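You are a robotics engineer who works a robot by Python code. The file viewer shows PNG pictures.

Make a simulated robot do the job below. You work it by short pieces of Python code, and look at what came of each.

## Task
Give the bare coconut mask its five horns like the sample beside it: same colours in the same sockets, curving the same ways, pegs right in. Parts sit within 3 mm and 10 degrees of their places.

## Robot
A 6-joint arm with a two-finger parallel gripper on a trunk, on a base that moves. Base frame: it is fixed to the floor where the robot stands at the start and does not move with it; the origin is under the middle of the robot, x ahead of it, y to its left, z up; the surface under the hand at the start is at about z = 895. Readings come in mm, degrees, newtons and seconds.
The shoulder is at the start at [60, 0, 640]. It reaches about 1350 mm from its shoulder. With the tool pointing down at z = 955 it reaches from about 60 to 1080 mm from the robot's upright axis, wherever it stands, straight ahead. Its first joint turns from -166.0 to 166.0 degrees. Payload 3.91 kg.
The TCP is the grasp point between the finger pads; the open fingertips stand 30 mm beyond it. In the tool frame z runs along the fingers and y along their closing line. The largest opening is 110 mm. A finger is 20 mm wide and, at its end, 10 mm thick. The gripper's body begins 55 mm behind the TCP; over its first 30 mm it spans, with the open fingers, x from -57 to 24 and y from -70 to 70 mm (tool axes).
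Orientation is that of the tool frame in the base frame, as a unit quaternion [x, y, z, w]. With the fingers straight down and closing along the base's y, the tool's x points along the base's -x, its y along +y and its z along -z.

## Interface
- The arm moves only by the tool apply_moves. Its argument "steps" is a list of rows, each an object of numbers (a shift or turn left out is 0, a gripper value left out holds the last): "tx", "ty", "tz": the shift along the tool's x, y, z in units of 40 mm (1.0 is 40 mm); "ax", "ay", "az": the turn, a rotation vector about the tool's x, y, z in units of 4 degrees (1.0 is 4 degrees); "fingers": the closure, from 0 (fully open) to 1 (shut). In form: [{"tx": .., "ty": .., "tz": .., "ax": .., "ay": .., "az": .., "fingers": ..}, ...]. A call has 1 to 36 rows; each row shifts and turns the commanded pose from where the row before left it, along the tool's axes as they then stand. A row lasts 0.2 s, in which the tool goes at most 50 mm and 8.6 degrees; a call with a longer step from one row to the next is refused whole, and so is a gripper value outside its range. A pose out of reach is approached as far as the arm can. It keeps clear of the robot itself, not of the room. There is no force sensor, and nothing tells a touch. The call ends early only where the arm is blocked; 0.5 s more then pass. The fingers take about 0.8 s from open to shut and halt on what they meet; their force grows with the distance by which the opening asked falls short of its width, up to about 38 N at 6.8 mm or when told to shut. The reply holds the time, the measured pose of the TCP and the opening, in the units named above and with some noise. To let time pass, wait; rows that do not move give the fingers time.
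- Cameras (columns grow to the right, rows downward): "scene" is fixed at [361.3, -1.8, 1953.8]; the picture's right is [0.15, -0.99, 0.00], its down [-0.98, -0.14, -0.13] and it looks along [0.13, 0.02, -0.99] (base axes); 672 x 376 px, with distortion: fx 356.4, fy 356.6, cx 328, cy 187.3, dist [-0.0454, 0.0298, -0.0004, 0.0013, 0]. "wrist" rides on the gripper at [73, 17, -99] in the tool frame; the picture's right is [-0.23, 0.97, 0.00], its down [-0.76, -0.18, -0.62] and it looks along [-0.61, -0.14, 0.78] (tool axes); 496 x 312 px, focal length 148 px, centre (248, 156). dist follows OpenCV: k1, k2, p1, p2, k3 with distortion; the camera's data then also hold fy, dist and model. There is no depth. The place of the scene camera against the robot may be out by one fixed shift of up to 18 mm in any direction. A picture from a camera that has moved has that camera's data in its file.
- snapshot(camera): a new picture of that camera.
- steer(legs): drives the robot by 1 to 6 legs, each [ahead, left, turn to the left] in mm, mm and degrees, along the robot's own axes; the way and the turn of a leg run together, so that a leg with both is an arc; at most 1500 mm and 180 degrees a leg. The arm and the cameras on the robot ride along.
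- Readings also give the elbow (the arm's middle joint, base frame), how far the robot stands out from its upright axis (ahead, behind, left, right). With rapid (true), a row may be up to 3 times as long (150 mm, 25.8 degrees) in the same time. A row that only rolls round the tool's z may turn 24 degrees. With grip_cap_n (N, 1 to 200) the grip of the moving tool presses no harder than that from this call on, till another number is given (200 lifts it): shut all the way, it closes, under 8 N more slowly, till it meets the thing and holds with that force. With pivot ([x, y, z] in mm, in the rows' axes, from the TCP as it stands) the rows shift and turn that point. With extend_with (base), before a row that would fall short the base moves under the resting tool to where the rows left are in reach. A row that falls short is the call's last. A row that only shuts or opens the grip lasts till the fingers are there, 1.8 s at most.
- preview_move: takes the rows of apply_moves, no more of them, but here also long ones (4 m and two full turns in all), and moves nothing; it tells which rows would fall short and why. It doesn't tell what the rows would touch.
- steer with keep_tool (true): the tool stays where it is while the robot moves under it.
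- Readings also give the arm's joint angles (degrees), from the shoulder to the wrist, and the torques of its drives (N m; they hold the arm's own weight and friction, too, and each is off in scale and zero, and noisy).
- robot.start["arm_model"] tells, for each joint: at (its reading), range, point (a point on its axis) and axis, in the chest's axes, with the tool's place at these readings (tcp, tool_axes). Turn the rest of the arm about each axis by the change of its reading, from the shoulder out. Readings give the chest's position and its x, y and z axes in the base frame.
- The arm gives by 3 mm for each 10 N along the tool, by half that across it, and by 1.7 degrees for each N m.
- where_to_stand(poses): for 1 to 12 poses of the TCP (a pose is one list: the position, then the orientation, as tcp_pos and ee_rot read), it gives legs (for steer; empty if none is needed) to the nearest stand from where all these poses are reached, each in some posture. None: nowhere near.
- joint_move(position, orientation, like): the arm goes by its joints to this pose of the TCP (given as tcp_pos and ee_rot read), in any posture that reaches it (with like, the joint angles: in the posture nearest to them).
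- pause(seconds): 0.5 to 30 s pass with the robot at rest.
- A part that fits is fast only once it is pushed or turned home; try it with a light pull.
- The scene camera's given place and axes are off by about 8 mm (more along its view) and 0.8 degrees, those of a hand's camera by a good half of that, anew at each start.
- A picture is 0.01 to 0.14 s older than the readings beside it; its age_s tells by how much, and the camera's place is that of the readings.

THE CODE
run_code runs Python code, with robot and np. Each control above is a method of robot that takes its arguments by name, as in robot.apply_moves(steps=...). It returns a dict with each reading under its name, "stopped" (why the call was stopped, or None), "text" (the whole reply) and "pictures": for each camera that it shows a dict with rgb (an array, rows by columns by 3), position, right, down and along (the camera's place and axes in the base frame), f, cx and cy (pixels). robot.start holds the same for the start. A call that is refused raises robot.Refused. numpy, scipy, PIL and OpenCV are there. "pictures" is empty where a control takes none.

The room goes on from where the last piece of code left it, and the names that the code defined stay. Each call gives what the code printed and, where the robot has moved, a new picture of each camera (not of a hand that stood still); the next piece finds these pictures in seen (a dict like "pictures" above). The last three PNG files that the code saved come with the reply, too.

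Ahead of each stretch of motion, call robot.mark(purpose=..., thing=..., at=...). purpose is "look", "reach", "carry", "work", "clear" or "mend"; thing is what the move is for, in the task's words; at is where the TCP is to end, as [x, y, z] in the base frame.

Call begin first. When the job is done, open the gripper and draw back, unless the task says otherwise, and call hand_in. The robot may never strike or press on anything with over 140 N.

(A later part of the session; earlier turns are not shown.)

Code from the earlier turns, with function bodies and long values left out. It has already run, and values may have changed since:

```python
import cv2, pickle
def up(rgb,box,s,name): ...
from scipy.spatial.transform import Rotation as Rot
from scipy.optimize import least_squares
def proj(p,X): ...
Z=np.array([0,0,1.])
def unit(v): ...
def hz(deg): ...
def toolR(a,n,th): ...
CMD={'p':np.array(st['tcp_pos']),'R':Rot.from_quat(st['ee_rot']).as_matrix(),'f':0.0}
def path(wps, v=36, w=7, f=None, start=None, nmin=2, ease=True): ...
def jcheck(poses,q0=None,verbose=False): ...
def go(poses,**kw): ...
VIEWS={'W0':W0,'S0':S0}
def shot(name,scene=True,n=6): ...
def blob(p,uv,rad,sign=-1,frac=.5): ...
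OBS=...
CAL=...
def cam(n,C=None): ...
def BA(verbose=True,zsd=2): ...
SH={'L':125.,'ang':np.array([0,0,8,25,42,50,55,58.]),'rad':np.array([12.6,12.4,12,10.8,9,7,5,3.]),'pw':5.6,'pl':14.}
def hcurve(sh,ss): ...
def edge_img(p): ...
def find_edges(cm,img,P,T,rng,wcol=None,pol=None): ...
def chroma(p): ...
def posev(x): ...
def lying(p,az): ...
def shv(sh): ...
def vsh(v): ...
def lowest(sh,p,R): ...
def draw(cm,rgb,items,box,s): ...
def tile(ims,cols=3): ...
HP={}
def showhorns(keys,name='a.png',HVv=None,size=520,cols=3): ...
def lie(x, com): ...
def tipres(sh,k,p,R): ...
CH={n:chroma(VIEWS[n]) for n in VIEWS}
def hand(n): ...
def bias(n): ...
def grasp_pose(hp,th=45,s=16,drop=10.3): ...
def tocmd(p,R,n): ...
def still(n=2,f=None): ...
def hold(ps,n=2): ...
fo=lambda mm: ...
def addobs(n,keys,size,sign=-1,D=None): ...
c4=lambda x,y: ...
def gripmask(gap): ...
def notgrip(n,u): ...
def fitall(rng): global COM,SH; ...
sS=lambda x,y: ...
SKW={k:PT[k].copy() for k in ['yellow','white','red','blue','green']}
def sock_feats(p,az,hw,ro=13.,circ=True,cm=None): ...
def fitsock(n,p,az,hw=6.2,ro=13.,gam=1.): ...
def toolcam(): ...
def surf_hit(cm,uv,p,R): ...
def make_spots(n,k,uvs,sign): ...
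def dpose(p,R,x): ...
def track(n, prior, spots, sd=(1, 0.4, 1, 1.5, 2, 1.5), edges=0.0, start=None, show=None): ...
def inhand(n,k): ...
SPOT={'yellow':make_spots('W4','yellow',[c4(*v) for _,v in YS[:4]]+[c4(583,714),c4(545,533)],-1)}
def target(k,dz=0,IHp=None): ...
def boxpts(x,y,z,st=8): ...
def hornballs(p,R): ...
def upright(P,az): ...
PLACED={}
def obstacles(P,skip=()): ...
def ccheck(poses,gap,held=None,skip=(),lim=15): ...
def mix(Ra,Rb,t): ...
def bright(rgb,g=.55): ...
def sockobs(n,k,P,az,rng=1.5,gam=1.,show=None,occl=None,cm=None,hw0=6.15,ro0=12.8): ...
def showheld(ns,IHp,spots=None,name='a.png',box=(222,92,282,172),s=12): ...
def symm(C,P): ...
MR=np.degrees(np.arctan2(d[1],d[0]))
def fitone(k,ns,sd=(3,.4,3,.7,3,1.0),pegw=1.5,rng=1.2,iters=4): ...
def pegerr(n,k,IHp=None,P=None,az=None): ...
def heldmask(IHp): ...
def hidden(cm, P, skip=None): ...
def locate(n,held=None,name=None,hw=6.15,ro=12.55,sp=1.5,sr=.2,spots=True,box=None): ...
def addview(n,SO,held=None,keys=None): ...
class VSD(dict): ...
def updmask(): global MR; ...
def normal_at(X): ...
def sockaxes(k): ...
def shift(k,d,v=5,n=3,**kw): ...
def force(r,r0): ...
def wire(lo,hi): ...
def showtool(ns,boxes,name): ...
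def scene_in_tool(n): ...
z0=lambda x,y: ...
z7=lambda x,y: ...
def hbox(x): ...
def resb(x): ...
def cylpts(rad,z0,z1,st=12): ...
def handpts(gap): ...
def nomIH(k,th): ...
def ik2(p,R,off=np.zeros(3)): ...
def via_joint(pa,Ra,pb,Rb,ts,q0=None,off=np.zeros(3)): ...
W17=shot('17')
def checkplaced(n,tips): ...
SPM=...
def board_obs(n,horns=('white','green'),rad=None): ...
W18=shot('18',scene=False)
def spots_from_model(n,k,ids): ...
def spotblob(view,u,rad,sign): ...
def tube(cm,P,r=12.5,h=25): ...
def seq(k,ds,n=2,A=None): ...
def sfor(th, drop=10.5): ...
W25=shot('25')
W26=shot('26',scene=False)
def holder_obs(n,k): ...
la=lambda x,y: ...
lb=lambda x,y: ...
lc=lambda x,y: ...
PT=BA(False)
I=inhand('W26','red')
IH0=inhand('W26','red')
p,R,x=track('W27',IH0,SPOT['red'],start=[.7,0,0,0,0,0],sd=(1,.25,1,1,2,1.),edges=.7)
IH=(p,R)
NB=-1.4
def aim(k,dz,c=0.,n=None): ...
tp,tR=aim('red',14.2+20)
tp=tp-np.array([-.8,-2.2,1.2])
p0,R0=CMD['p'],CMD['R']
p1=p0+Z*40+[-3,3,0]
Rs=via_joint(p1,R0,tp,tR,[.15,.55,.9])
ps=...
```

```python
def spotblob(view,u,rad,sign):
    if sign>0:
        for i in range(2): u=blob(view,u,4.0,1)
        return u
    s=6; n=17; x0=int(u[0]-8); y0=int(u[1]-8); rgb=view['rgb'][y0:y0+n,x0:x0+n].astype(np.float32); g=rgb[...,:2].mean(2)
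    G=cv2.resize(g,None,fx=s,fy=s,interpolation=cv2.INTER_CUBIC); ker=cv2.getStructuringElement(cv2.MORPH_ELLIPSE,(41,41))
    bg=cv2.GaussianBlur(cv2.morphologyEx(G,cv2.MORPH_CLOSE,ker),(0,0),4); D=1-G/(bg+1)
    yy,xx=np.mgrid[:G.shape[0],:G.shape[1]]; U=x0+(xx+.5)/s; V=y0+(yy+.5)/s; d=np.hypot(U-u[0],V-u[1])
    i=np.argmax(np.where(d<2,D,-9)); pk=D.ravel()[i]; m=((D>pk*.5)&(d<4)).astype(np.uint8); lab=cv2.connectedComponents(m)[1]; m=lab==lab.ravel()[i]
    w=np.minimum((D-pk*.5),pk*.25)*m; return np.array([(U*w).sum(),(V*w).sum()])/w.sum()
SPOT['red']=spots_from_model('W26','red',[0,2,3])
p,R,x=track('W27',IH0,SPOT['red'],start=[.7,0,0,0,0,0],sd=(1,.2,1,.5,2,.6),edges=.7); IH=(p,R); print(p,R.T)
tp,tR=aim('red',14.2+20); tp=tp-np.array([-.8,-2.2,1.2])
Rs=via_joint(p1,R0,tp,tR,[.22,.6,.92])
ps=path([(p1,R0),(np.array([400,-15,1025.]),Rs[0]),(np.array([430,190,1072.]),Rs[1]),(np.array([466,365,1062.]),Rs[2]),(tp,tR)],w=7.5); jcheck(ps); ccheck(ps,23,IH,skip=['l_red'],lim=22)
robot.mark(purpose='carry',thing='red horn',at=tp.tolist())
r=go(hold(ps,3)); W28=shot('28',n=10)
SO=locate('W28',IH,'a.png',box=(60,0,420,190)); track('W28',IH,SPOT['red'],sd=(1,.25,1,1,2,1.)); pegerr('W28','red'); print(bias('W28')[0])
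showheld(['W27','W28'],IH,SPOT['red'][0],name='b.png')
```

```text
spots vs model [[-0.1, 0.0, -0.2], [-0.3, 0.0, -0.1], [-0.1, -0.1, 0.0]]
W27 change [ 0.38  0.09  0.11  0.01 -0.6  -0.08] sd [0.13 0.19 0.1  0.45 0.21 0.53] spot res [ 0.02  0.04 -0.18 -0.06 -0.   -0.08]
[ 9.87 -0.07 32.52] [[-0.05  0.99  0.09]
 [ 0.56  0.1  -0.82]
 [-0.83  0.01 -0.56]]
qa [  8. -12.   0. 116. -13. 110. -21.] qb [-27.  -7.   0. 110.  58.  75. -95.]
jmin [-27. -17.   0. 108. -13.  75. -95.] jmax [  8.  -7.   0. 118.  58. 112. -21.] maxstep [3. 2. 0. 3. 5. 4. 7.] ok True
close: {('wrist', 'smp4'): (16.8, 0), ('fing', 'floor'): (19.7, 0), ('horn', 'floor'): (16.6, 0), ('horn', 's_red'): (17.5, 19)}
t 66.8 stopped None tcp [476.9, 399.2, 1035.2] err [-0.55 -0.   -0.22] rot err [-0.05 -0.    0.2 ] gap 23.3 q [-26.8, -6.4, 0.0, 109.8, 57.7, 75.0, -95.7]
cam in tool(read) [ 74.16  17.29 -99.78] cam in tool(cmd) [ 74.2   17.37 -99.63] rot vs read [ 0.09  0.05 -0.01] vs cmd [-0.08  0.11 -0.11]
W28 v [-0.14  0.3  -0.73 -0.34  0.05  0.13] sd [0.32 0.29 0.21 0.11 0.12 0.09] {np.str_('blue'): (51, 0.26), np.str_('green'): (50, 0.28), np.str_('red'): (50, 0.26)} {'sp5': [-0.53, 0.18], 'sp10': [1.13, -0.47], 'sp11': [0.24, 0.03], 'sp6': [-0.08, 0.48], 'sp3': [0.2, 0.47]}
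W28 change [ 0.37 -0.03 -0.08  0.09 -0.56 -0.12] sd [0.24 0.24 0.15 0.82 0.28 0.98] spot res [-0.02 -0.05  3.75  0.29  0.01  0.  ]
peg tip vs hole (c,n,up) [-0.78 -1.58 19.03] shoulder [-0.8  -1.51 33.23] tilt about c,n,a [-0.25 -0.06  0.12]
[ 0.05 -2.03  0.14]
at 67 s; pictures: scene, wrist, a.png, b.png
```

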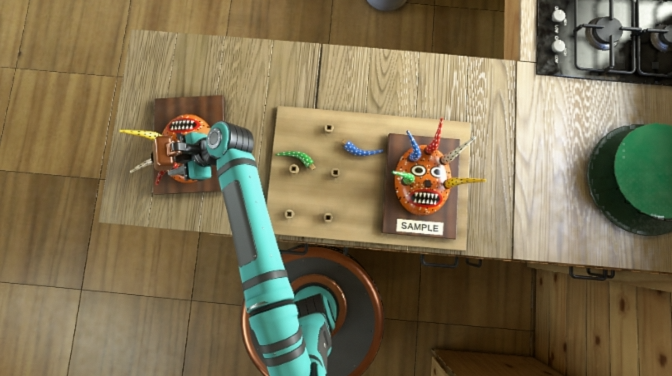

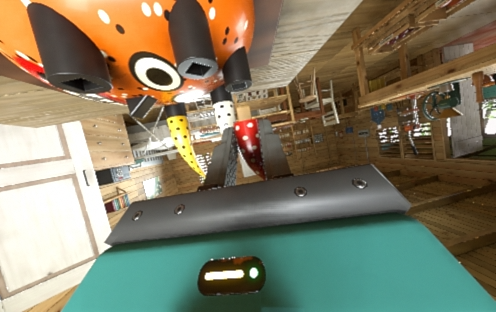

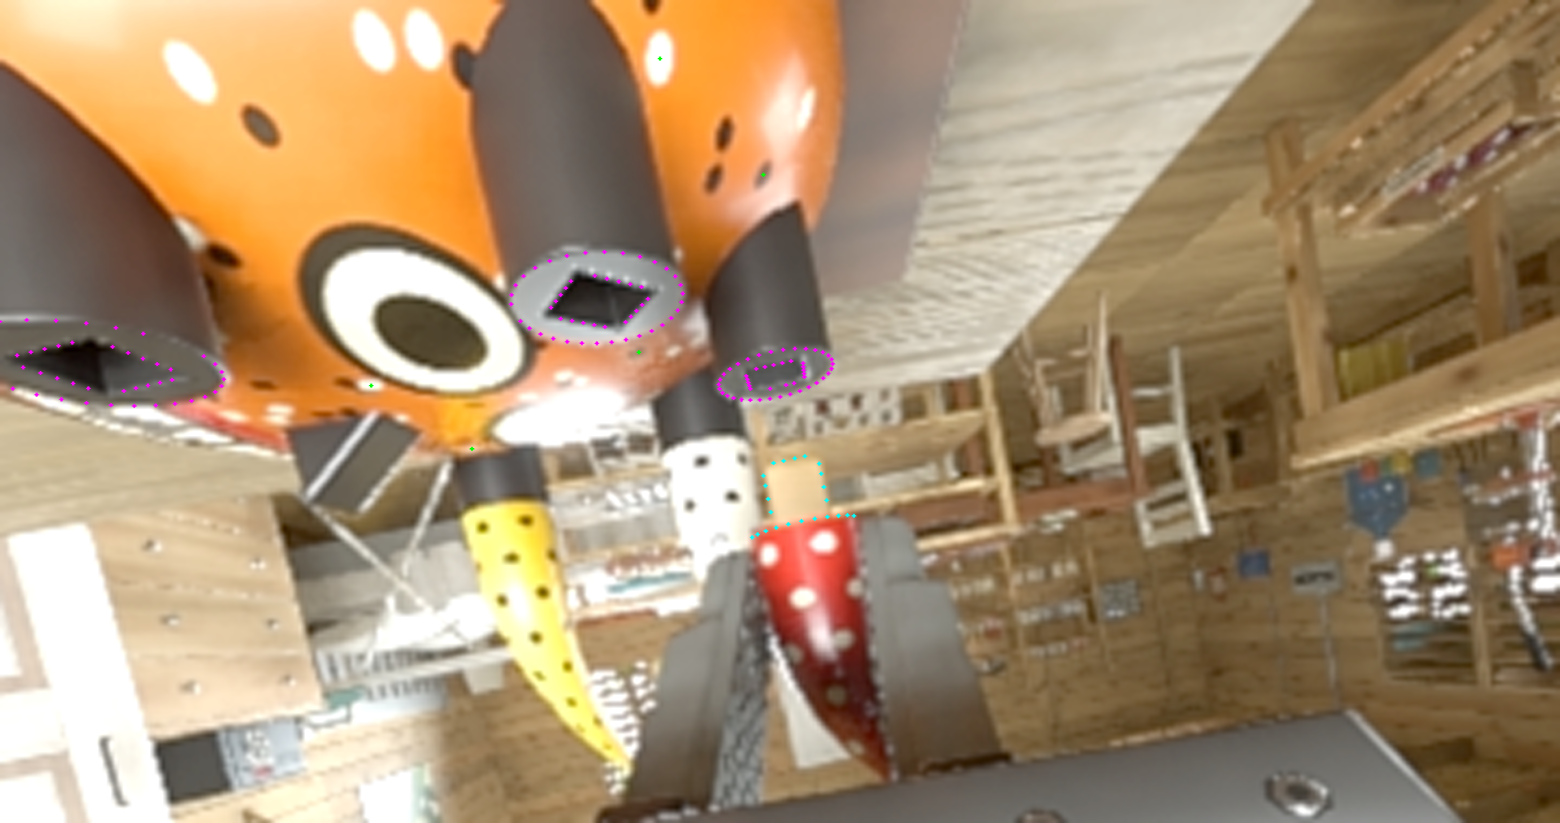

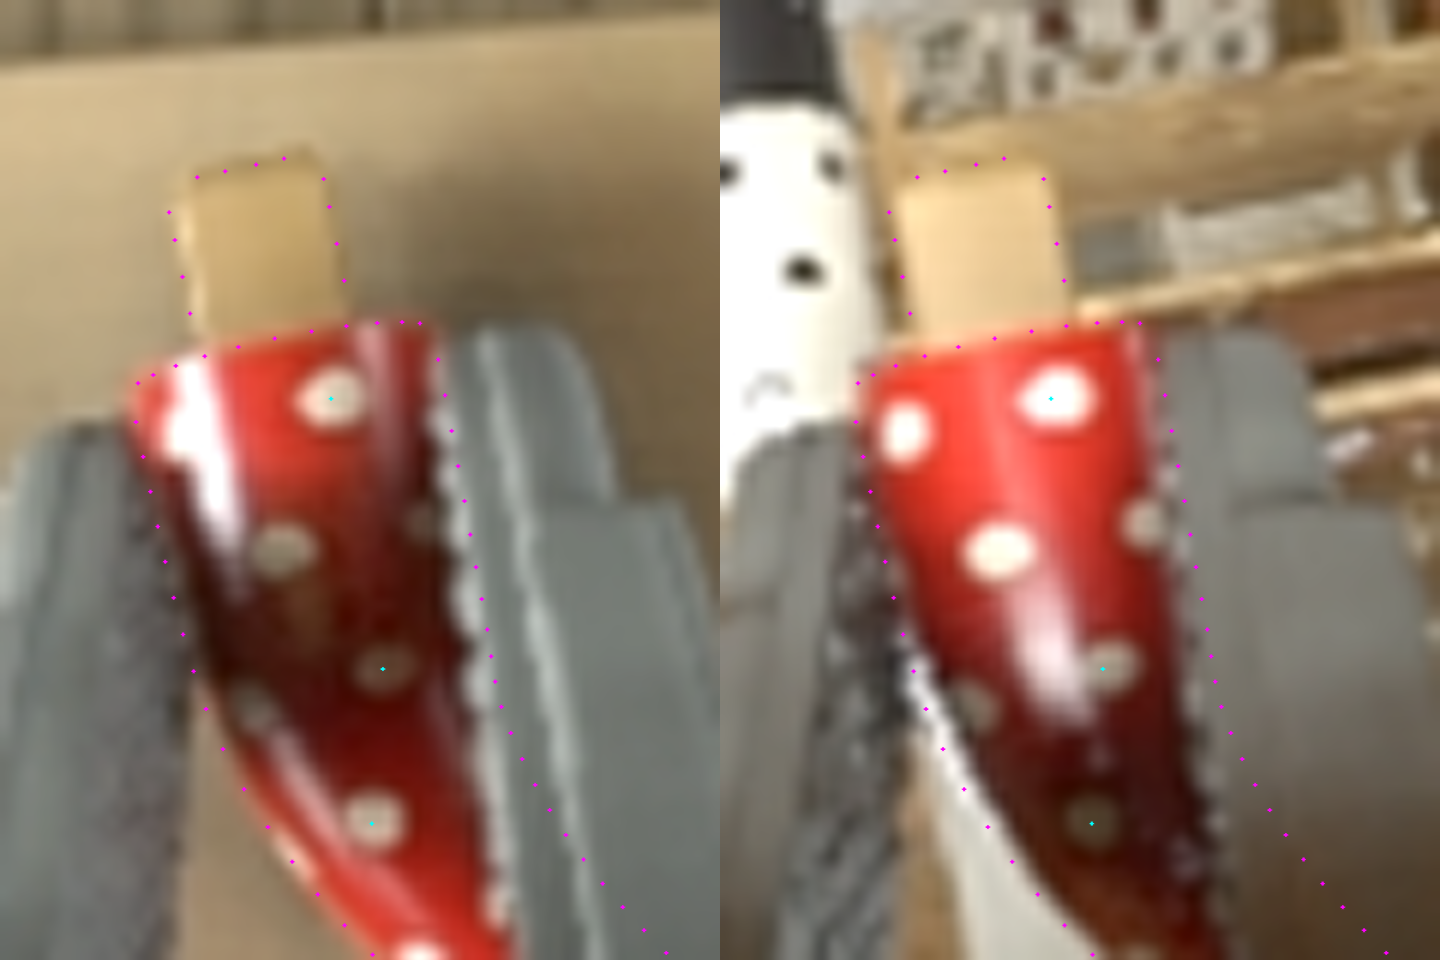

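```python
IH=dpose(*IH,np.array([.37,0,-.08,0,-.5,0])); pegerr('W28','red')
robot.mark(purpose='carry',thing='red horn',at=(CMD['p']-Z*17.5).tolist())
r=shift('red',[.4,.1,-17.5],v=9,n=3); W29=shot('29',n=8,scene=False)
SO=locate('W29',IH,'a.png',box=(215,80,275,135)); pegerr('W29','red'); print(bias('W29')[0])
```

```text
peg tip vs hole (c,n,up) [-0.29 -1.58 18.95] shoulder [-0.42 -1.51 33.15] tilt about c,n,a [-0.25 -0.56  0.12]
t 67.9 stopped None tcp [476.5, 397.4, 1017.9] err [-0.57 -1.63 -0.02] rot err [-0.05 -0.    0.2 ] gap 23.3 q [-26.7, -6.3, 0.0, 111.5, 58.1, 74.1, -97.3]
cam in tool(read) [ 72.54  17.73 -99.7 ] cam in tool(cmd) [  73.28   18.33 -100.94] rot vs read [ 0.07  0.11 -0.03] vs cmd [-0.1   0.16 -0.13]
W29 v [-0.44 -0.78 -0.71 -0.38 -0.07  0.14] sd [0.3  0.24 0.25 0.1  0.12 0.08] {np.str_('blue'): (50, 0.18), np.str_('green'): (48, 0.22), np.str_('red'): (24, 0.33)} {'sp7': [-0.03, 0.1], 'sp10': [-0.26, 0.08], 'sp11': [0.23, 0.05], 'sp1': [-0.21, 0.47], 'sp3': [0.06, 0.37]}
peg tip vs hole (c,n,up) [ 0.65 -0.87  1.72] shoulder [ 0.51 -0.82 15.92] tilt about c,n,a [-0.21 -0.57  0.02]
[-0.39 -2.71  0.42]
at 68 s; pictures: scene, wrist, a.png
```

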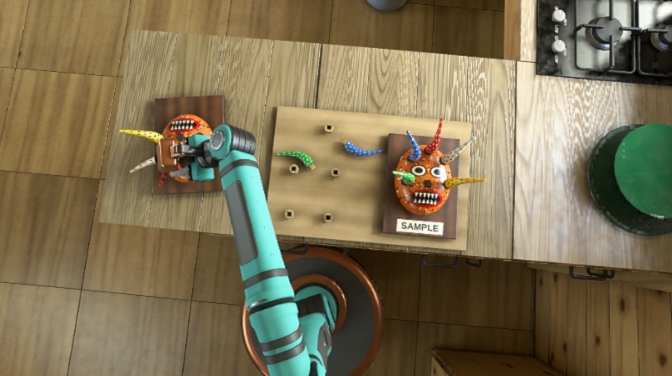

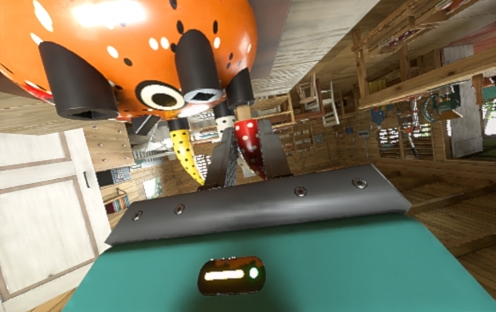

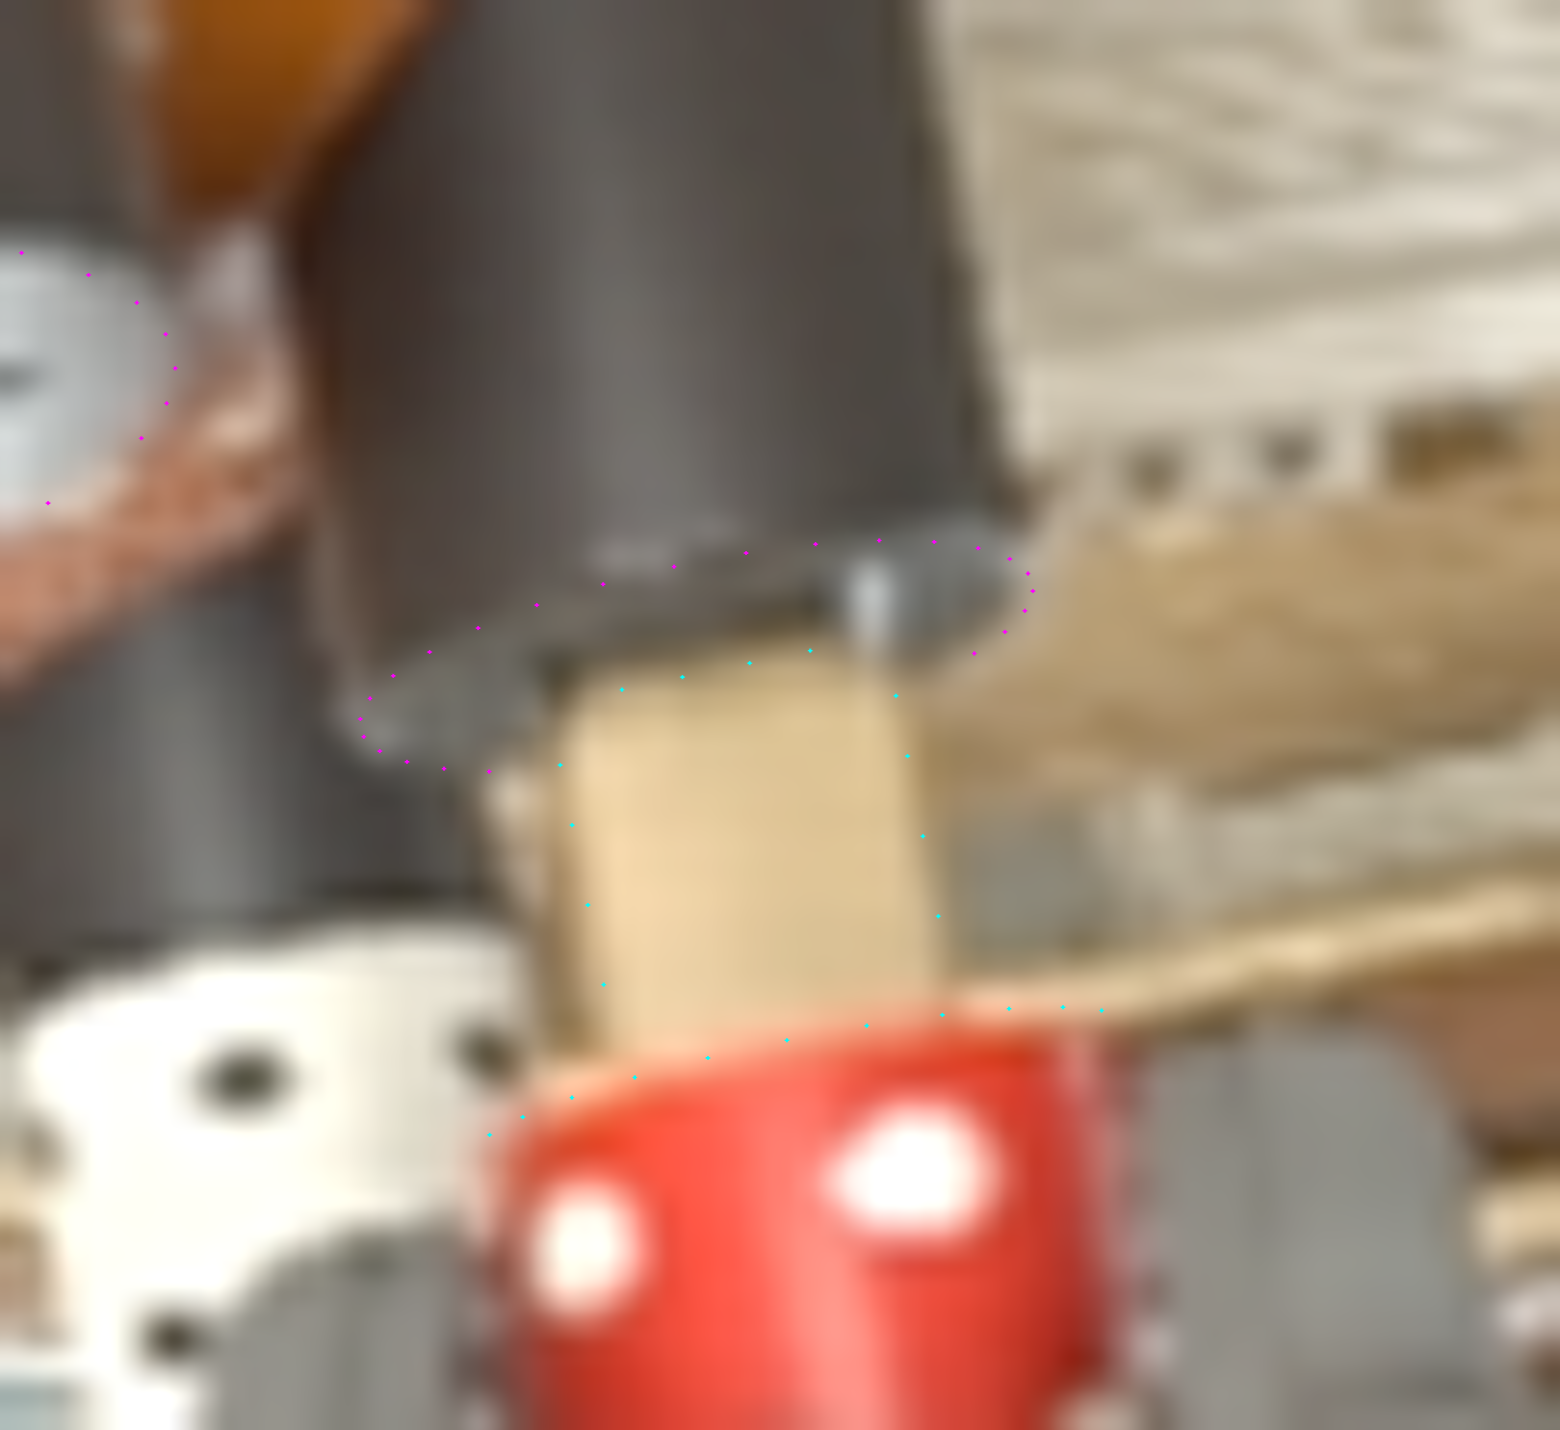

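```python
robot.mark(purpose='work',thing='red horn',at=(CMD['p']-Z*5.5).tolist())
r=seq('red',[[-.55,-.6,-.5],[-.55,-.6,-3],[-.55,-.6,-5.5]],1); W30=shot('30',n=6,scene=False)
SO=locate('W30',IH,'a.png',box=(215,80,275,135)); pegerr('W30','red'); print(bias('W30')[0],'F',force(r,W29['read']))
```

```text
t 68.9 stopped None tcp [476.1, 397.4, 1015.1] err [-1.4  -2.32  2.68] rot err [ 0.14 -0.08  0.05] gap 23.3 q [-26.8, -6.2, 0.0, 111.8, 58.4, 73.8, -97.8]
cam in tool(read) [ 73.73  15.98 -99.5 ] cam in tool(cmd) [  72.77   17.9  -102.33] rot vs read [ 0.13  0.07 -0.13] vs cmd [ 0.15 -0.04 -0.26]
W30 v [ 0.96  0.04 -0.15 -0.32  0.07  0.24] sd [0.32 0.26 0.24 0.11 0.13 0.08] {np.str_('blue'): (48, 0.2), np.str_('green'): (46, 0.23), np.str_('red'): (17, 0.2)} {'sp10': [0.28, 0.2], 'sp11': [0.19, 0.08], 'sp1': [-0.12, 0.11], 'sp3': [0.11, 0.41]}
peg tip vs hole (c,n,up) [ 0.74 -1.32 -0.97] shoulder [ 0.64 -1.22 13.23] tilt about c,n,a [-0.4  -0.44  0.05]
[-1.05 -3.13  3.16] F [3.62 2.33 5.91]
at 69 s; pictures: scene, wrist, a.png
```

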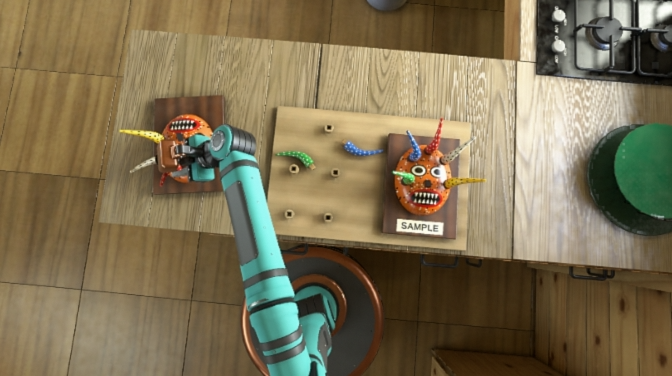

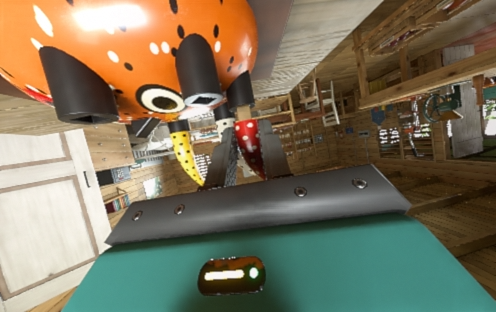

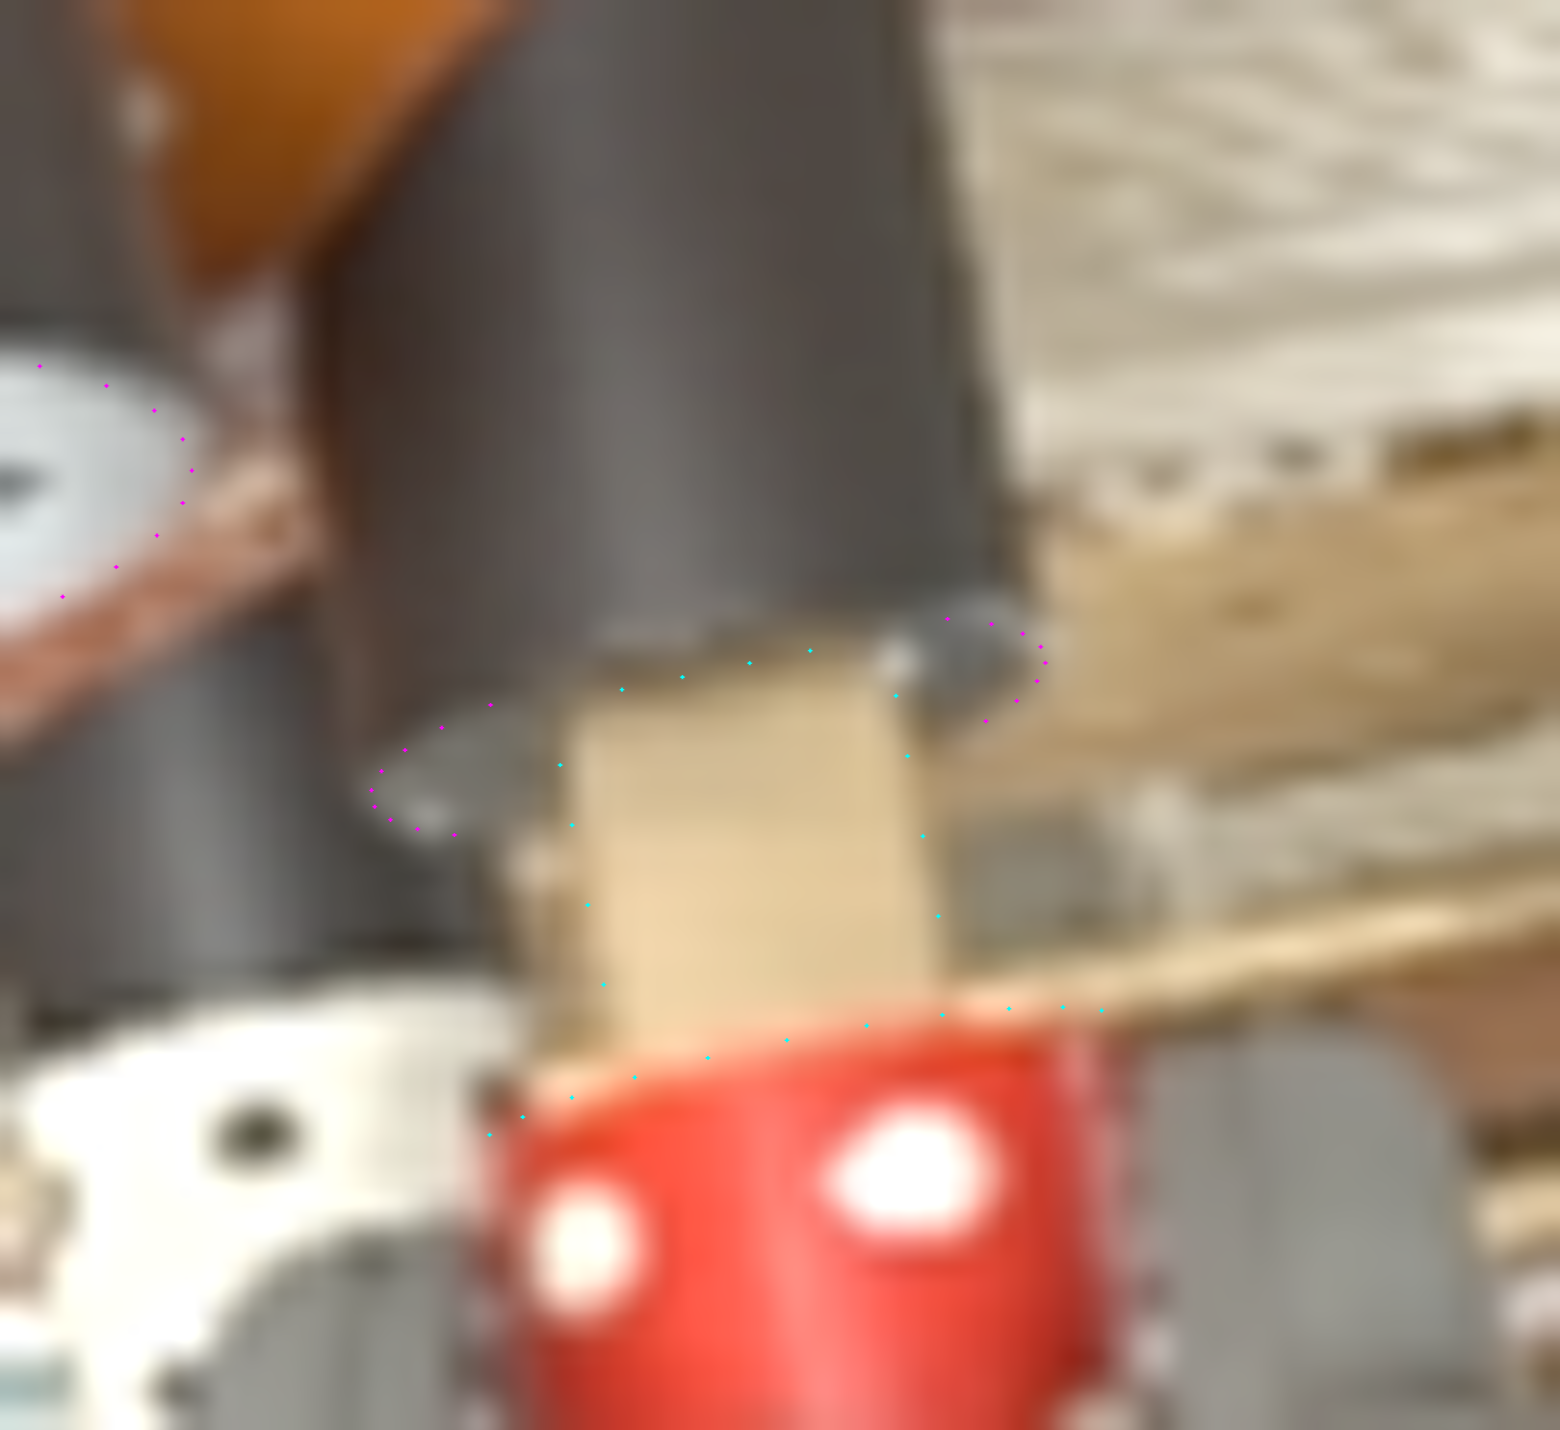

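```python
robot.mark(purpose='work',thing='red horn',at=(CMD['p']-Z*2.5).tolist())
r=seq('red',[[-.8,-.2,.5],[-.8,-.2,-2.5]],1); W31=shot('31',n=6,scene=False)
SO=locate('W31',IH,'a.png',box=(215,80,275,135)); pegerr('W31','red'); print(bias('W31')[0],'F',sockaxes('red').T@force(r,W29['read']))
```

```text
t 69.8 stopped None tcp [477.5, 397.9, 1011.3] err [-0.74 -2.18  1.38] rot err [-0.11 -0.08  0.17] gap 23.3 q [-26.8, -6.1, 0.0, 112.0, 58.2, 73.6, -97.9]
cam in tool(read) [  73.02   17.33 -100.13] cam in tool(cmd) [  72.74   18.33 -102.64] rot vs read [-0.01  0.08  0.01] vs cmd [-0.13  0.21 -0.12]
W31 v [ 0.27 -0.97 -0.12 -0.33 -0.02  0.26] sd [0.35 0.28 0.26 0.13 0.15 0.09] {np.str_('blue'): (45, 0.15), np.str_('green'): (43, 0.23), np.str_('red'): (16, 0.54)} {'sp11': [0.27, 0.21], 'sp1': [-0.2, 0.24], 'sp6': [0.0, 0.27], 'sp3': [0.24, 0.24]}
peg tip vs hole (c,n,up) [ 0.19 -1.14 -5.12] shoulder [ 0.01 -1.11  9.08] tilt about c,n,a [-0.12 -0.69  0.11]
[-1.05 -3.31  1.6 ] F [-2.74  3.02  1.83]
at 70 s; pictures: scene, wrist, a.png
```

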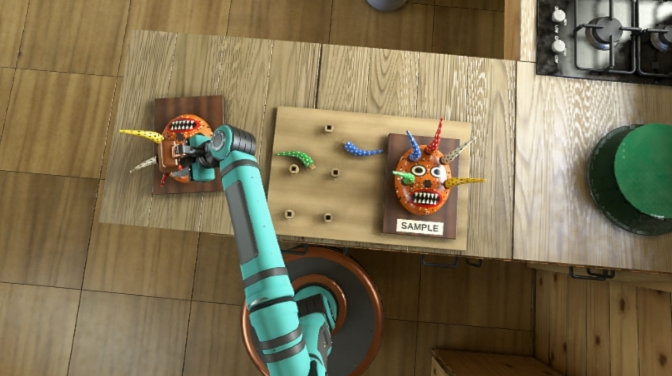

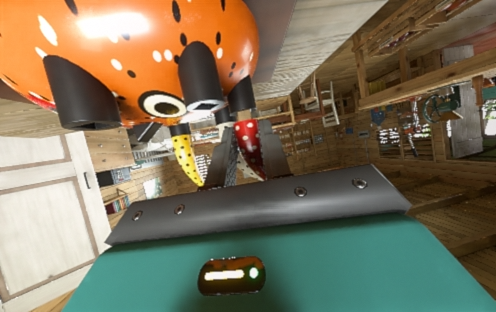

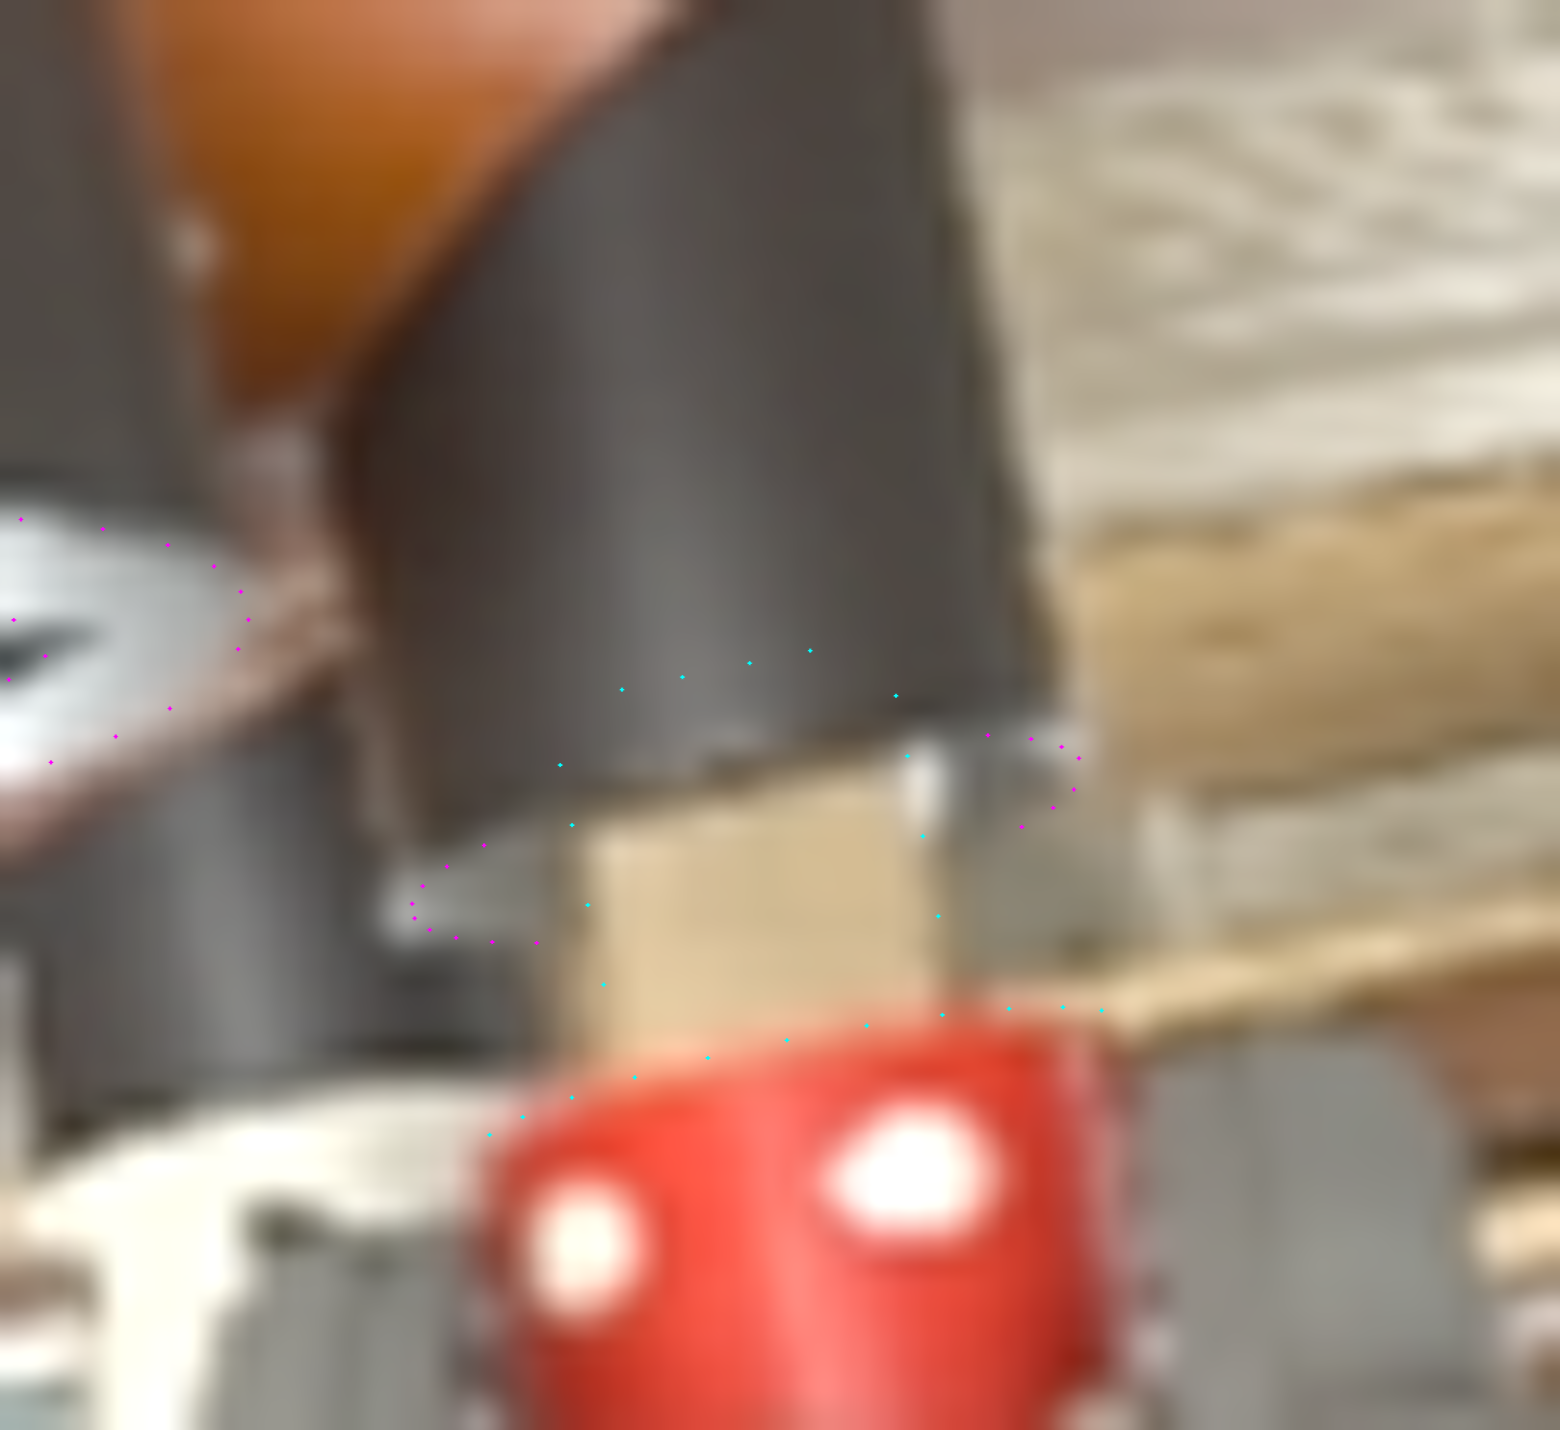

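```python
robot.mark(purpose='work',thing='red horn',at=(CMD['p']-Z*13).tolist())
r=seq('red',[[-.2,.3,-4.5],[-.3,.4,-9],[-.3,.4,-13]],1); W32=shot('32',n=6)
SO=locate('W32',IH,'a.png',box=(205,75,285,145)); pegerr('W32','red'); print(bias('W32')[0],'F',sockaxes('red').T@force(r,W29['read']))
PLACED['red']=upright(SKW['red'],MR+90)
CH['W18']=chroma(W18)
HP['blue']=fitone('blue',['S3','W0','W17','W18'],sd=(3,.2,3,.3,3,.5)); HP['green']=fitone('green',['W3','W4','W17','W18'],sd=(3,.3,3,.3,3,.5))
def grasp2(hp,th,psi,s,drop):
    p,R=posev(hp); A=unit(R[:,2]*[1,1,0]); Cc=np.cross(Z,A); N=Z*np.cos(np.radians(psi))+Cc*np.sin(np.radians(psi)); Rg=toolR(A,N,th)
    return p+R[:,2]*s-N*drop-Rg@np.array([-10,0,30.]),Rg
def inh(k,gp,gR): p,R=posev(HP[k]); return gR.T@(p-gp),gR.T@R
for th,psi in ((18,0),(18,7),(21,7),(24,7),(21,12),(24,12),(27,12)):
    gp,gR=grasp2(HP['blue'],th,psi,sfor(th),8.5 if psi<10 else 7); I=inh('blue',gp,gR); tp,tR=target('blue',15,I)
    q1=ik2(gp,gR);q2=ik2(tp,tR); q3=ik2(tp+Z*25,tR); print(th,psi,q1.round(),q2.round(),q3[5].round())
    ccheck([(gp,gR)],34,skip=['l_blue'],lim=20); ccheck([(tp-Z*15,tR)],40,skip=['s_blue'],lim=14)
```

```text
t 70.6 stopped None tcp [477.2, 397.1, 1002.6] err [-1.41 -2.64  5.68] rot err [ 0.45 -0.18  0.16] gap 23.3 q [-26.7, -5.9, 0.0, 113.0, 59.0, 73.1, -99.4]
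cam in tool(read) [ 73.86  17.12 -99.2 ] cam in tool(cmd) [  71.11   18.91 -103.61] rot vs read [ 0.07  0.24 -0.03] vs cmd [ 0.11 -0.14 -0.38]
W32 v [ 0.55  0.41  0.49 -0.04 -0.08  0.3 ] sd [0.37 0.27 0.31 0.13 0.16 0.09] {np.str_('blue'): (48, 0.25), np.str_('green'): (41, 0.23)} {'sp8': [-0.47, -0.28], 'sp11': [0.11, 0.12], 'sp1': [0.16, 0.05], 'sp3': [0.35, 0.43]}
peg tip vs hole (c,n,up) [  0.17  -1.36 -14.54] shoulder [ 0.06 -1.31 -0.34] tilt about c,n,a [-0.21 -0.45  0.06]
[-1.63 -2.86  5.16] F [-1.21 -2.11 16.21]
blue change [-0.23 -0.06 -0.31  0.28 -0.24 -0.26] sd [0.15 0.15 0.12 0.19 0.13 0.36] 93.34411726580095 277
green change [ 0.3   0.11 -0.1   0.3  -0.24 -0.05] sd [0.04 0.08 0.07 0.14 0.08 0.2 ] 142.3609146940226 402
18 0 [ 11.  -6.   0. 111.  18.  70. 105.] [ -24.   11.    0.   99.   58.  119. -124.] 120.0
close: {('hous', 'sample'): (15.4, 0), ('hous', 'smp4'): (4.4, 0), ('wrist', 'smp4'): (16.3, 0), ('fing', 'floor'): (4.6, 0)}
close: {('fing', 'mask'): (10.7, 0)}
18 7 [ 12.  -3.   0. 109.  20.  76. 106.] [ -22.    9.    0.  101.   61.  114. -121.] 115.0
close: {('hous', 'sample'): (11.2, 0), ('hous', 'smp4'): (4.7, 0), ('wrist', 'smp3'): (13.5, 0), ('fing', 'floor'): (1.3, 0)}
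close: {('fing', 's_green'): (13.6, 0), ('fing', 'mask'): (10.6, 0)}
21 7 [ 13.  -4.   0. 109.  23.  75. 104.] [ -22.    9.    0.  100.   59.  113. -121.] 114.0
close: {('hous', 'sample'): (6.9, 0), ('hous', 'smp4'): (2.4, 0), ('wrist', 'smp3'): (10.5, 0), ('wrist', 'smp4'): (16.1, 0), ('fing', 'floor'): (1.4, 0)}
close: {('fing', 'mask'): (10.5, 0)}
24 7 [ 14.  -4.   0. 110.  26.  75. 102.] [ -23.    8.    0.  100.   57.  111. -121.] 113.0
close: {('hous', 'sample'): (3.7, 0), ('hous', 'smp4'): (2.8, 0), ('wrist', 'smp3'): (4.5, 0), ('wrist', 'smp4'): (5.6, 0), ('fing', 'floor'): (1.4, 0)}
close: {('fing', 'mask'): (10.5, 0)}
21 12 [ 14.  -2.   0. 108.  24.  80. 105.] [ -21.    7.    0.  102.   61.  109. -119.] 110.0
close: {('hous', 'sample'): (5.5, 0), ('hous', 'smp4'): (6.3, 0), ('wrist', 'smp3'): (-0.1, 0), ('fing', 'floor'): (0.6, 0)}
close: {('fing', 's_green'): (13.9, 0), ('fing', 'mask'): (10.4, 0)}
24 12 [ 15.  -2.   0. 108.  27.  79. 103.] [ -22.    7.    0.  102.   59.  108. -119.] 109.0
close: {('hous', 'sample'): (2.2, 0), ('hous', 'smp4'): (1.4, 0), ('wrist', 'smp3'): (0.2, 0), ('wrist', 'smp4'): (16.2, 0), ('fing', 'floor'): (0.6, 0)}
close: {('fing', 'mask'): (10.3, 0)}
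27 12 [ 16.  -3.   0. 109.  30.  79. 101.] [ -22.    7.    0.  101.   56.  107. -119.] 108.0
close: {('hous', 'sample'): (-0.5, 0), ('hous', 'smp4'): (-1.9, 0), ('wrist', 'smp3'): (-0.1, 0), ('wrist', 'smp4'): (9.4, 0), ('fing', 'floor'): (0.7, 0)}
close: {('fing', 'mask'): (10.3, 0)}
at 71 s; pictures: scene, wrist, a.png
```

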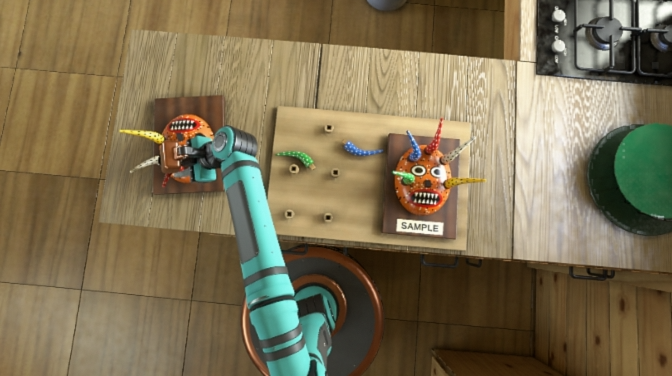

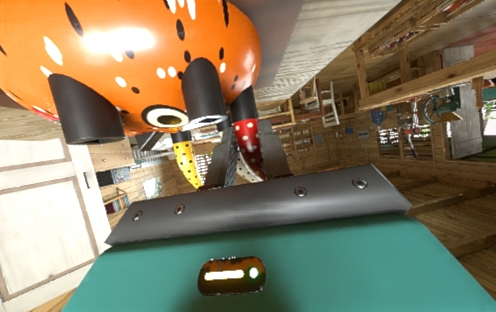

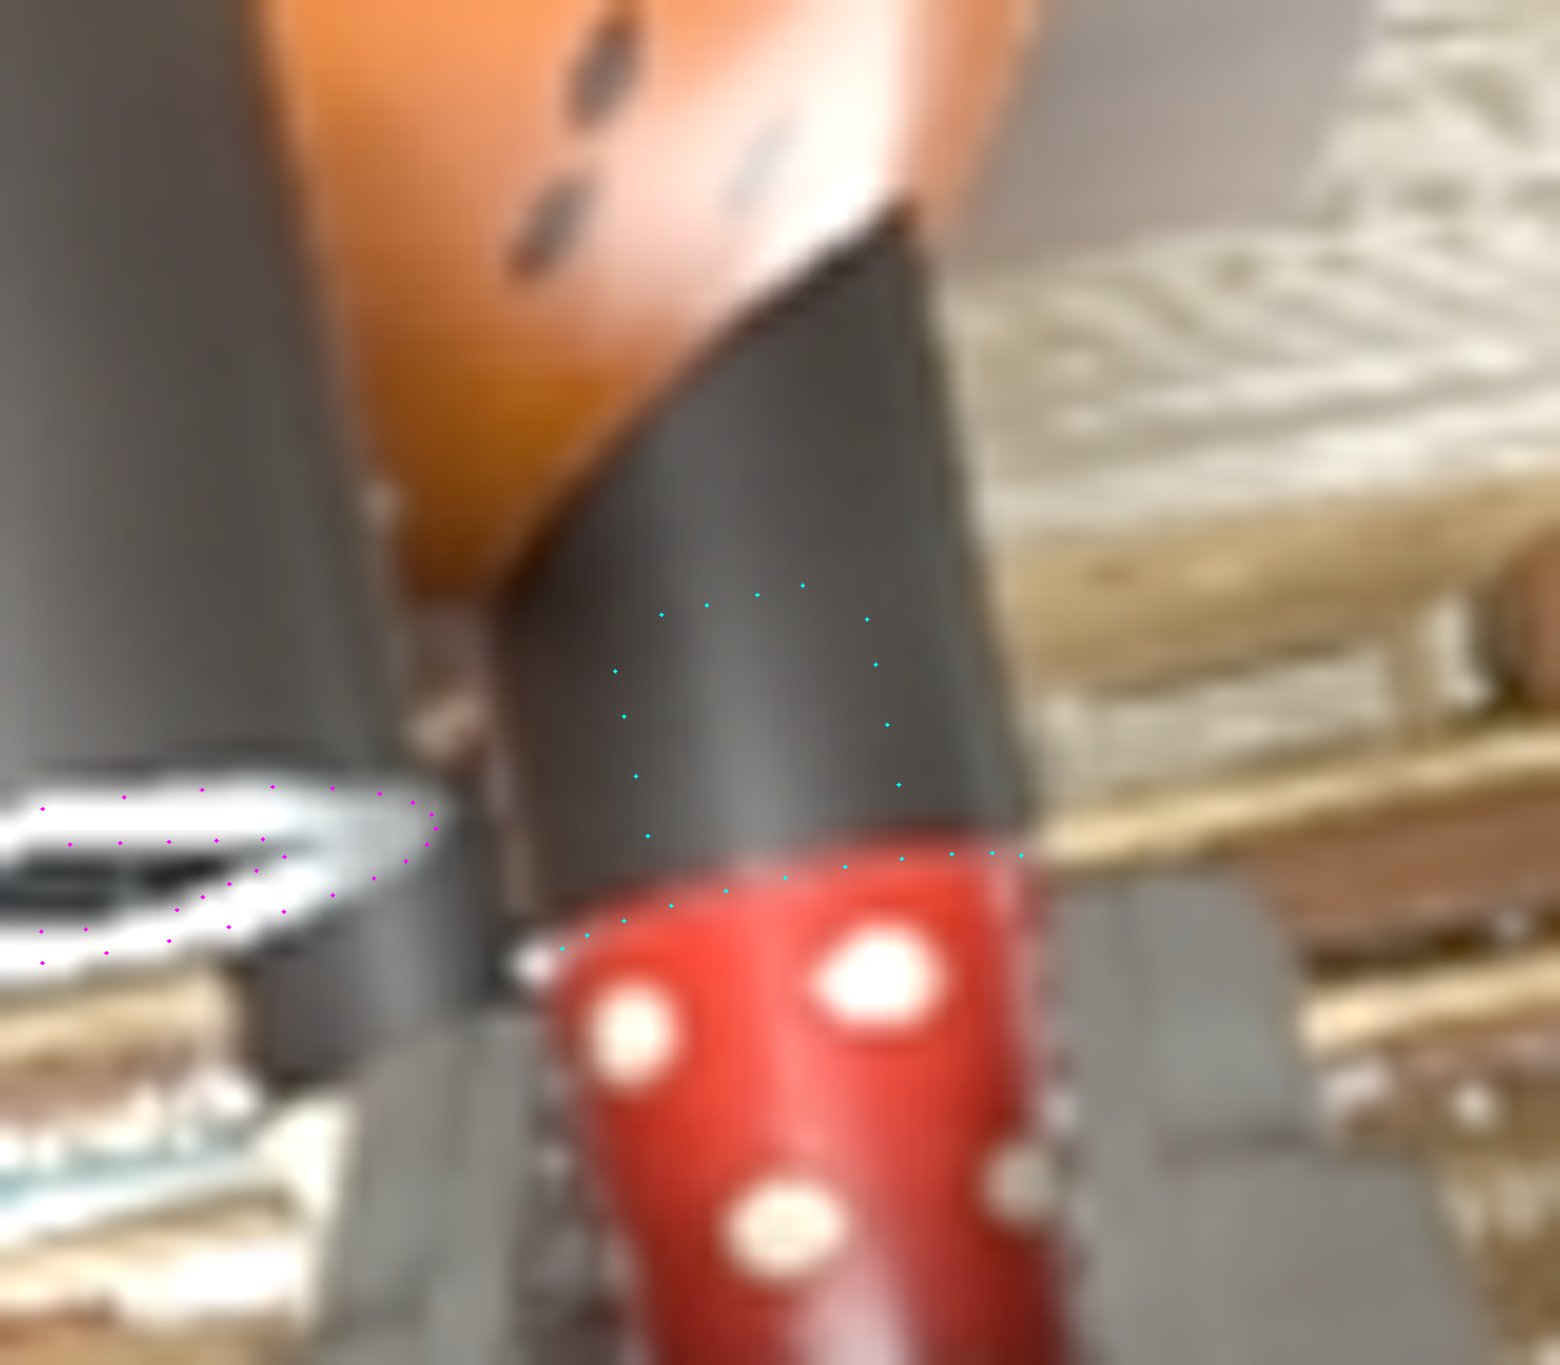

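```python
gp,gR=grasp2(HP['blue'],0,0,22.3,9.0); print(gp,gR.T@(HP['blue'][:3]-gp)); ccheck([(gp,gR)],38,skip=['l_blue'],lim=30)
BIAS=np.array([-.8,-2,1.2]); pre=gp+Z*50+hz(58)*4-BIAS
p0,R0=CMD['p']+Z*4,CMD['R']; p1=p0-R0[:,2]*50+Z*12
Rs=via_joint(p1,R0,pre,gR,[.12,.5,.93])
ps=path([(p1,R0),(np.array([515,275,1085.]),Rs[0]),(np.array([580,140,1075.]),Rs[1]),(np.array([622,5,1025.]),Rs[2]),(pre,gR)],start=(p0,R0),w=8); print(len(ps)); jcheck(ps); ccheck(ps,44,lim=30)
# the resting place and second grip
def relay(hp,P,az):
    p,R=posev(hp); a0=np.degrees(np.arctan2(R[1,2],R[0,2])); return np.r_[P[0],P[1],p[2],(Rot.from_euler('z',az-a0,degrees=True)*Rot.from_matrix(R)).as_rotvec()]
hb=relay(HP['blue'],[466,68],97); p,R=posev(hb); print('tip',R@hcurve(SH,np.array([1.]))[0][0]+p)
for th in (0,20,42):
    g2=grasp2(hb,th,0,sfor(th),10); ccheck([g2],40,skip=['l_blue'],lim=30); print(ik2(*g2).round())
I=(g2[1].T@(p-g2[0]),g2[1].T@R); tp,tR=target('blue',15,I); print(ik2(tp,tR).round(),ik2(tp+Z*40,tR).round()); ccheck([(tp-Z*15,tR)],44,skip=['s_blue'],lim=20)
```

```text
[617.37 -36.86 939.54] [12.28  0.   20.14]
close: {('fing', 'floor'): (4.0, 0)}
qa [-22.  -7.   0. 110.  57.  79. -97.] qb [  3.  -4.   0. 102.  -0.  81. 118.]
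33
jmin [-26.  -8.   0.  97.  -0.  75. -98.] jmax [  3.  -4.   0. 112.  58.  91. 118.] maxstep [3. 1. 0. 2. 2. 4. 8.] ok True
close: {('fing', 's_red'): (15.6, 0), ('fing', 's_blue'): (22.8, 0), ('fing', 'mask'): (20.6, 0), ('fing', 'p_white'): (28.0, 0), ('fing', 'p_red'): (6.9, 0)}
tip [397.81 152.76 909.31]
close: {('fing', 'floor'): (3.0, 0), ('fing', 'h2'): (20.0, 0), ('fing', 'h4'): (20.7, 0)}
[-11. -18.   0. 120.  -0.  78. -86.]
close: {('fing', 'floor'): (3.1, 0), ('fing', 'h2'): (18.1, 0), ('fing', 'h4'): (17.1, 0)}
[-22. -16.   0. 120. -19.  82. -71.]
close: {('hous', 'floor'): (22.1, 0), ('fing', 'floor'): (3.2, 0), ('fing', 'h2'): (17.1, 0), ('fing', 'h4'): (14.0, 0)}
[-31. -13.   0. 122. -38.  91. -59.]
[ -26.    7.    0.   95.   41.  108. -124.] [ -26.    7.    0.   91.   42.  111. -121.]
close: {('fing', 'mask'): (10.5, 0)}
at 71 s; pictures: none, as the robot has not moved
```

```python
robot.mark(purpose='clear',thing='red horn',at=p0.tolist())
r=go([(p0,R0,None),(p0,R0,fo(44))])
robot.mark(purpose='reach',thing='blue horn',at=pre.tolist())
r=go(hold(ps,2)); W33=shot('33')
up(VIEWS['S33']['rgb'],(105,85,245,215),8,'a.png'); CH['W33']=chroma(W33)
showhorns(['blue'],name='b.png',HVv={'blue':['W33']},size=900)
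```

```text
t 71.4 stopped None tcp [478.1, 398.8, 1000.1] err [-0.51 -0.94 -0.82] rot err [-0.02 -0.22  0.27] gap 44.3 q [-26.8, -5.9, 0.0, 113.0, 58.6, 73.0, -99.2]
t 78.9 stopped None tcp [618.3, -33.9, 989.5] err [-1.99 -2.43  1.16] rot err [ 0.17 -0.3   0.09] gap 44.3 q [3.5, -3.7, 0.0, 102.4, 0.2, 80.9, 117.9]
cam in tool(read) [ 72.48  17.07 -98.27] cam in tool(cmd) [ 68.88  16.25 -99.86] rot vs read [ 0.11 -0.02  0.05] vs cmd [-0.06  0.28 -0.04]
at 79 s; pictures: scene, wrist, a.png, b.png
```

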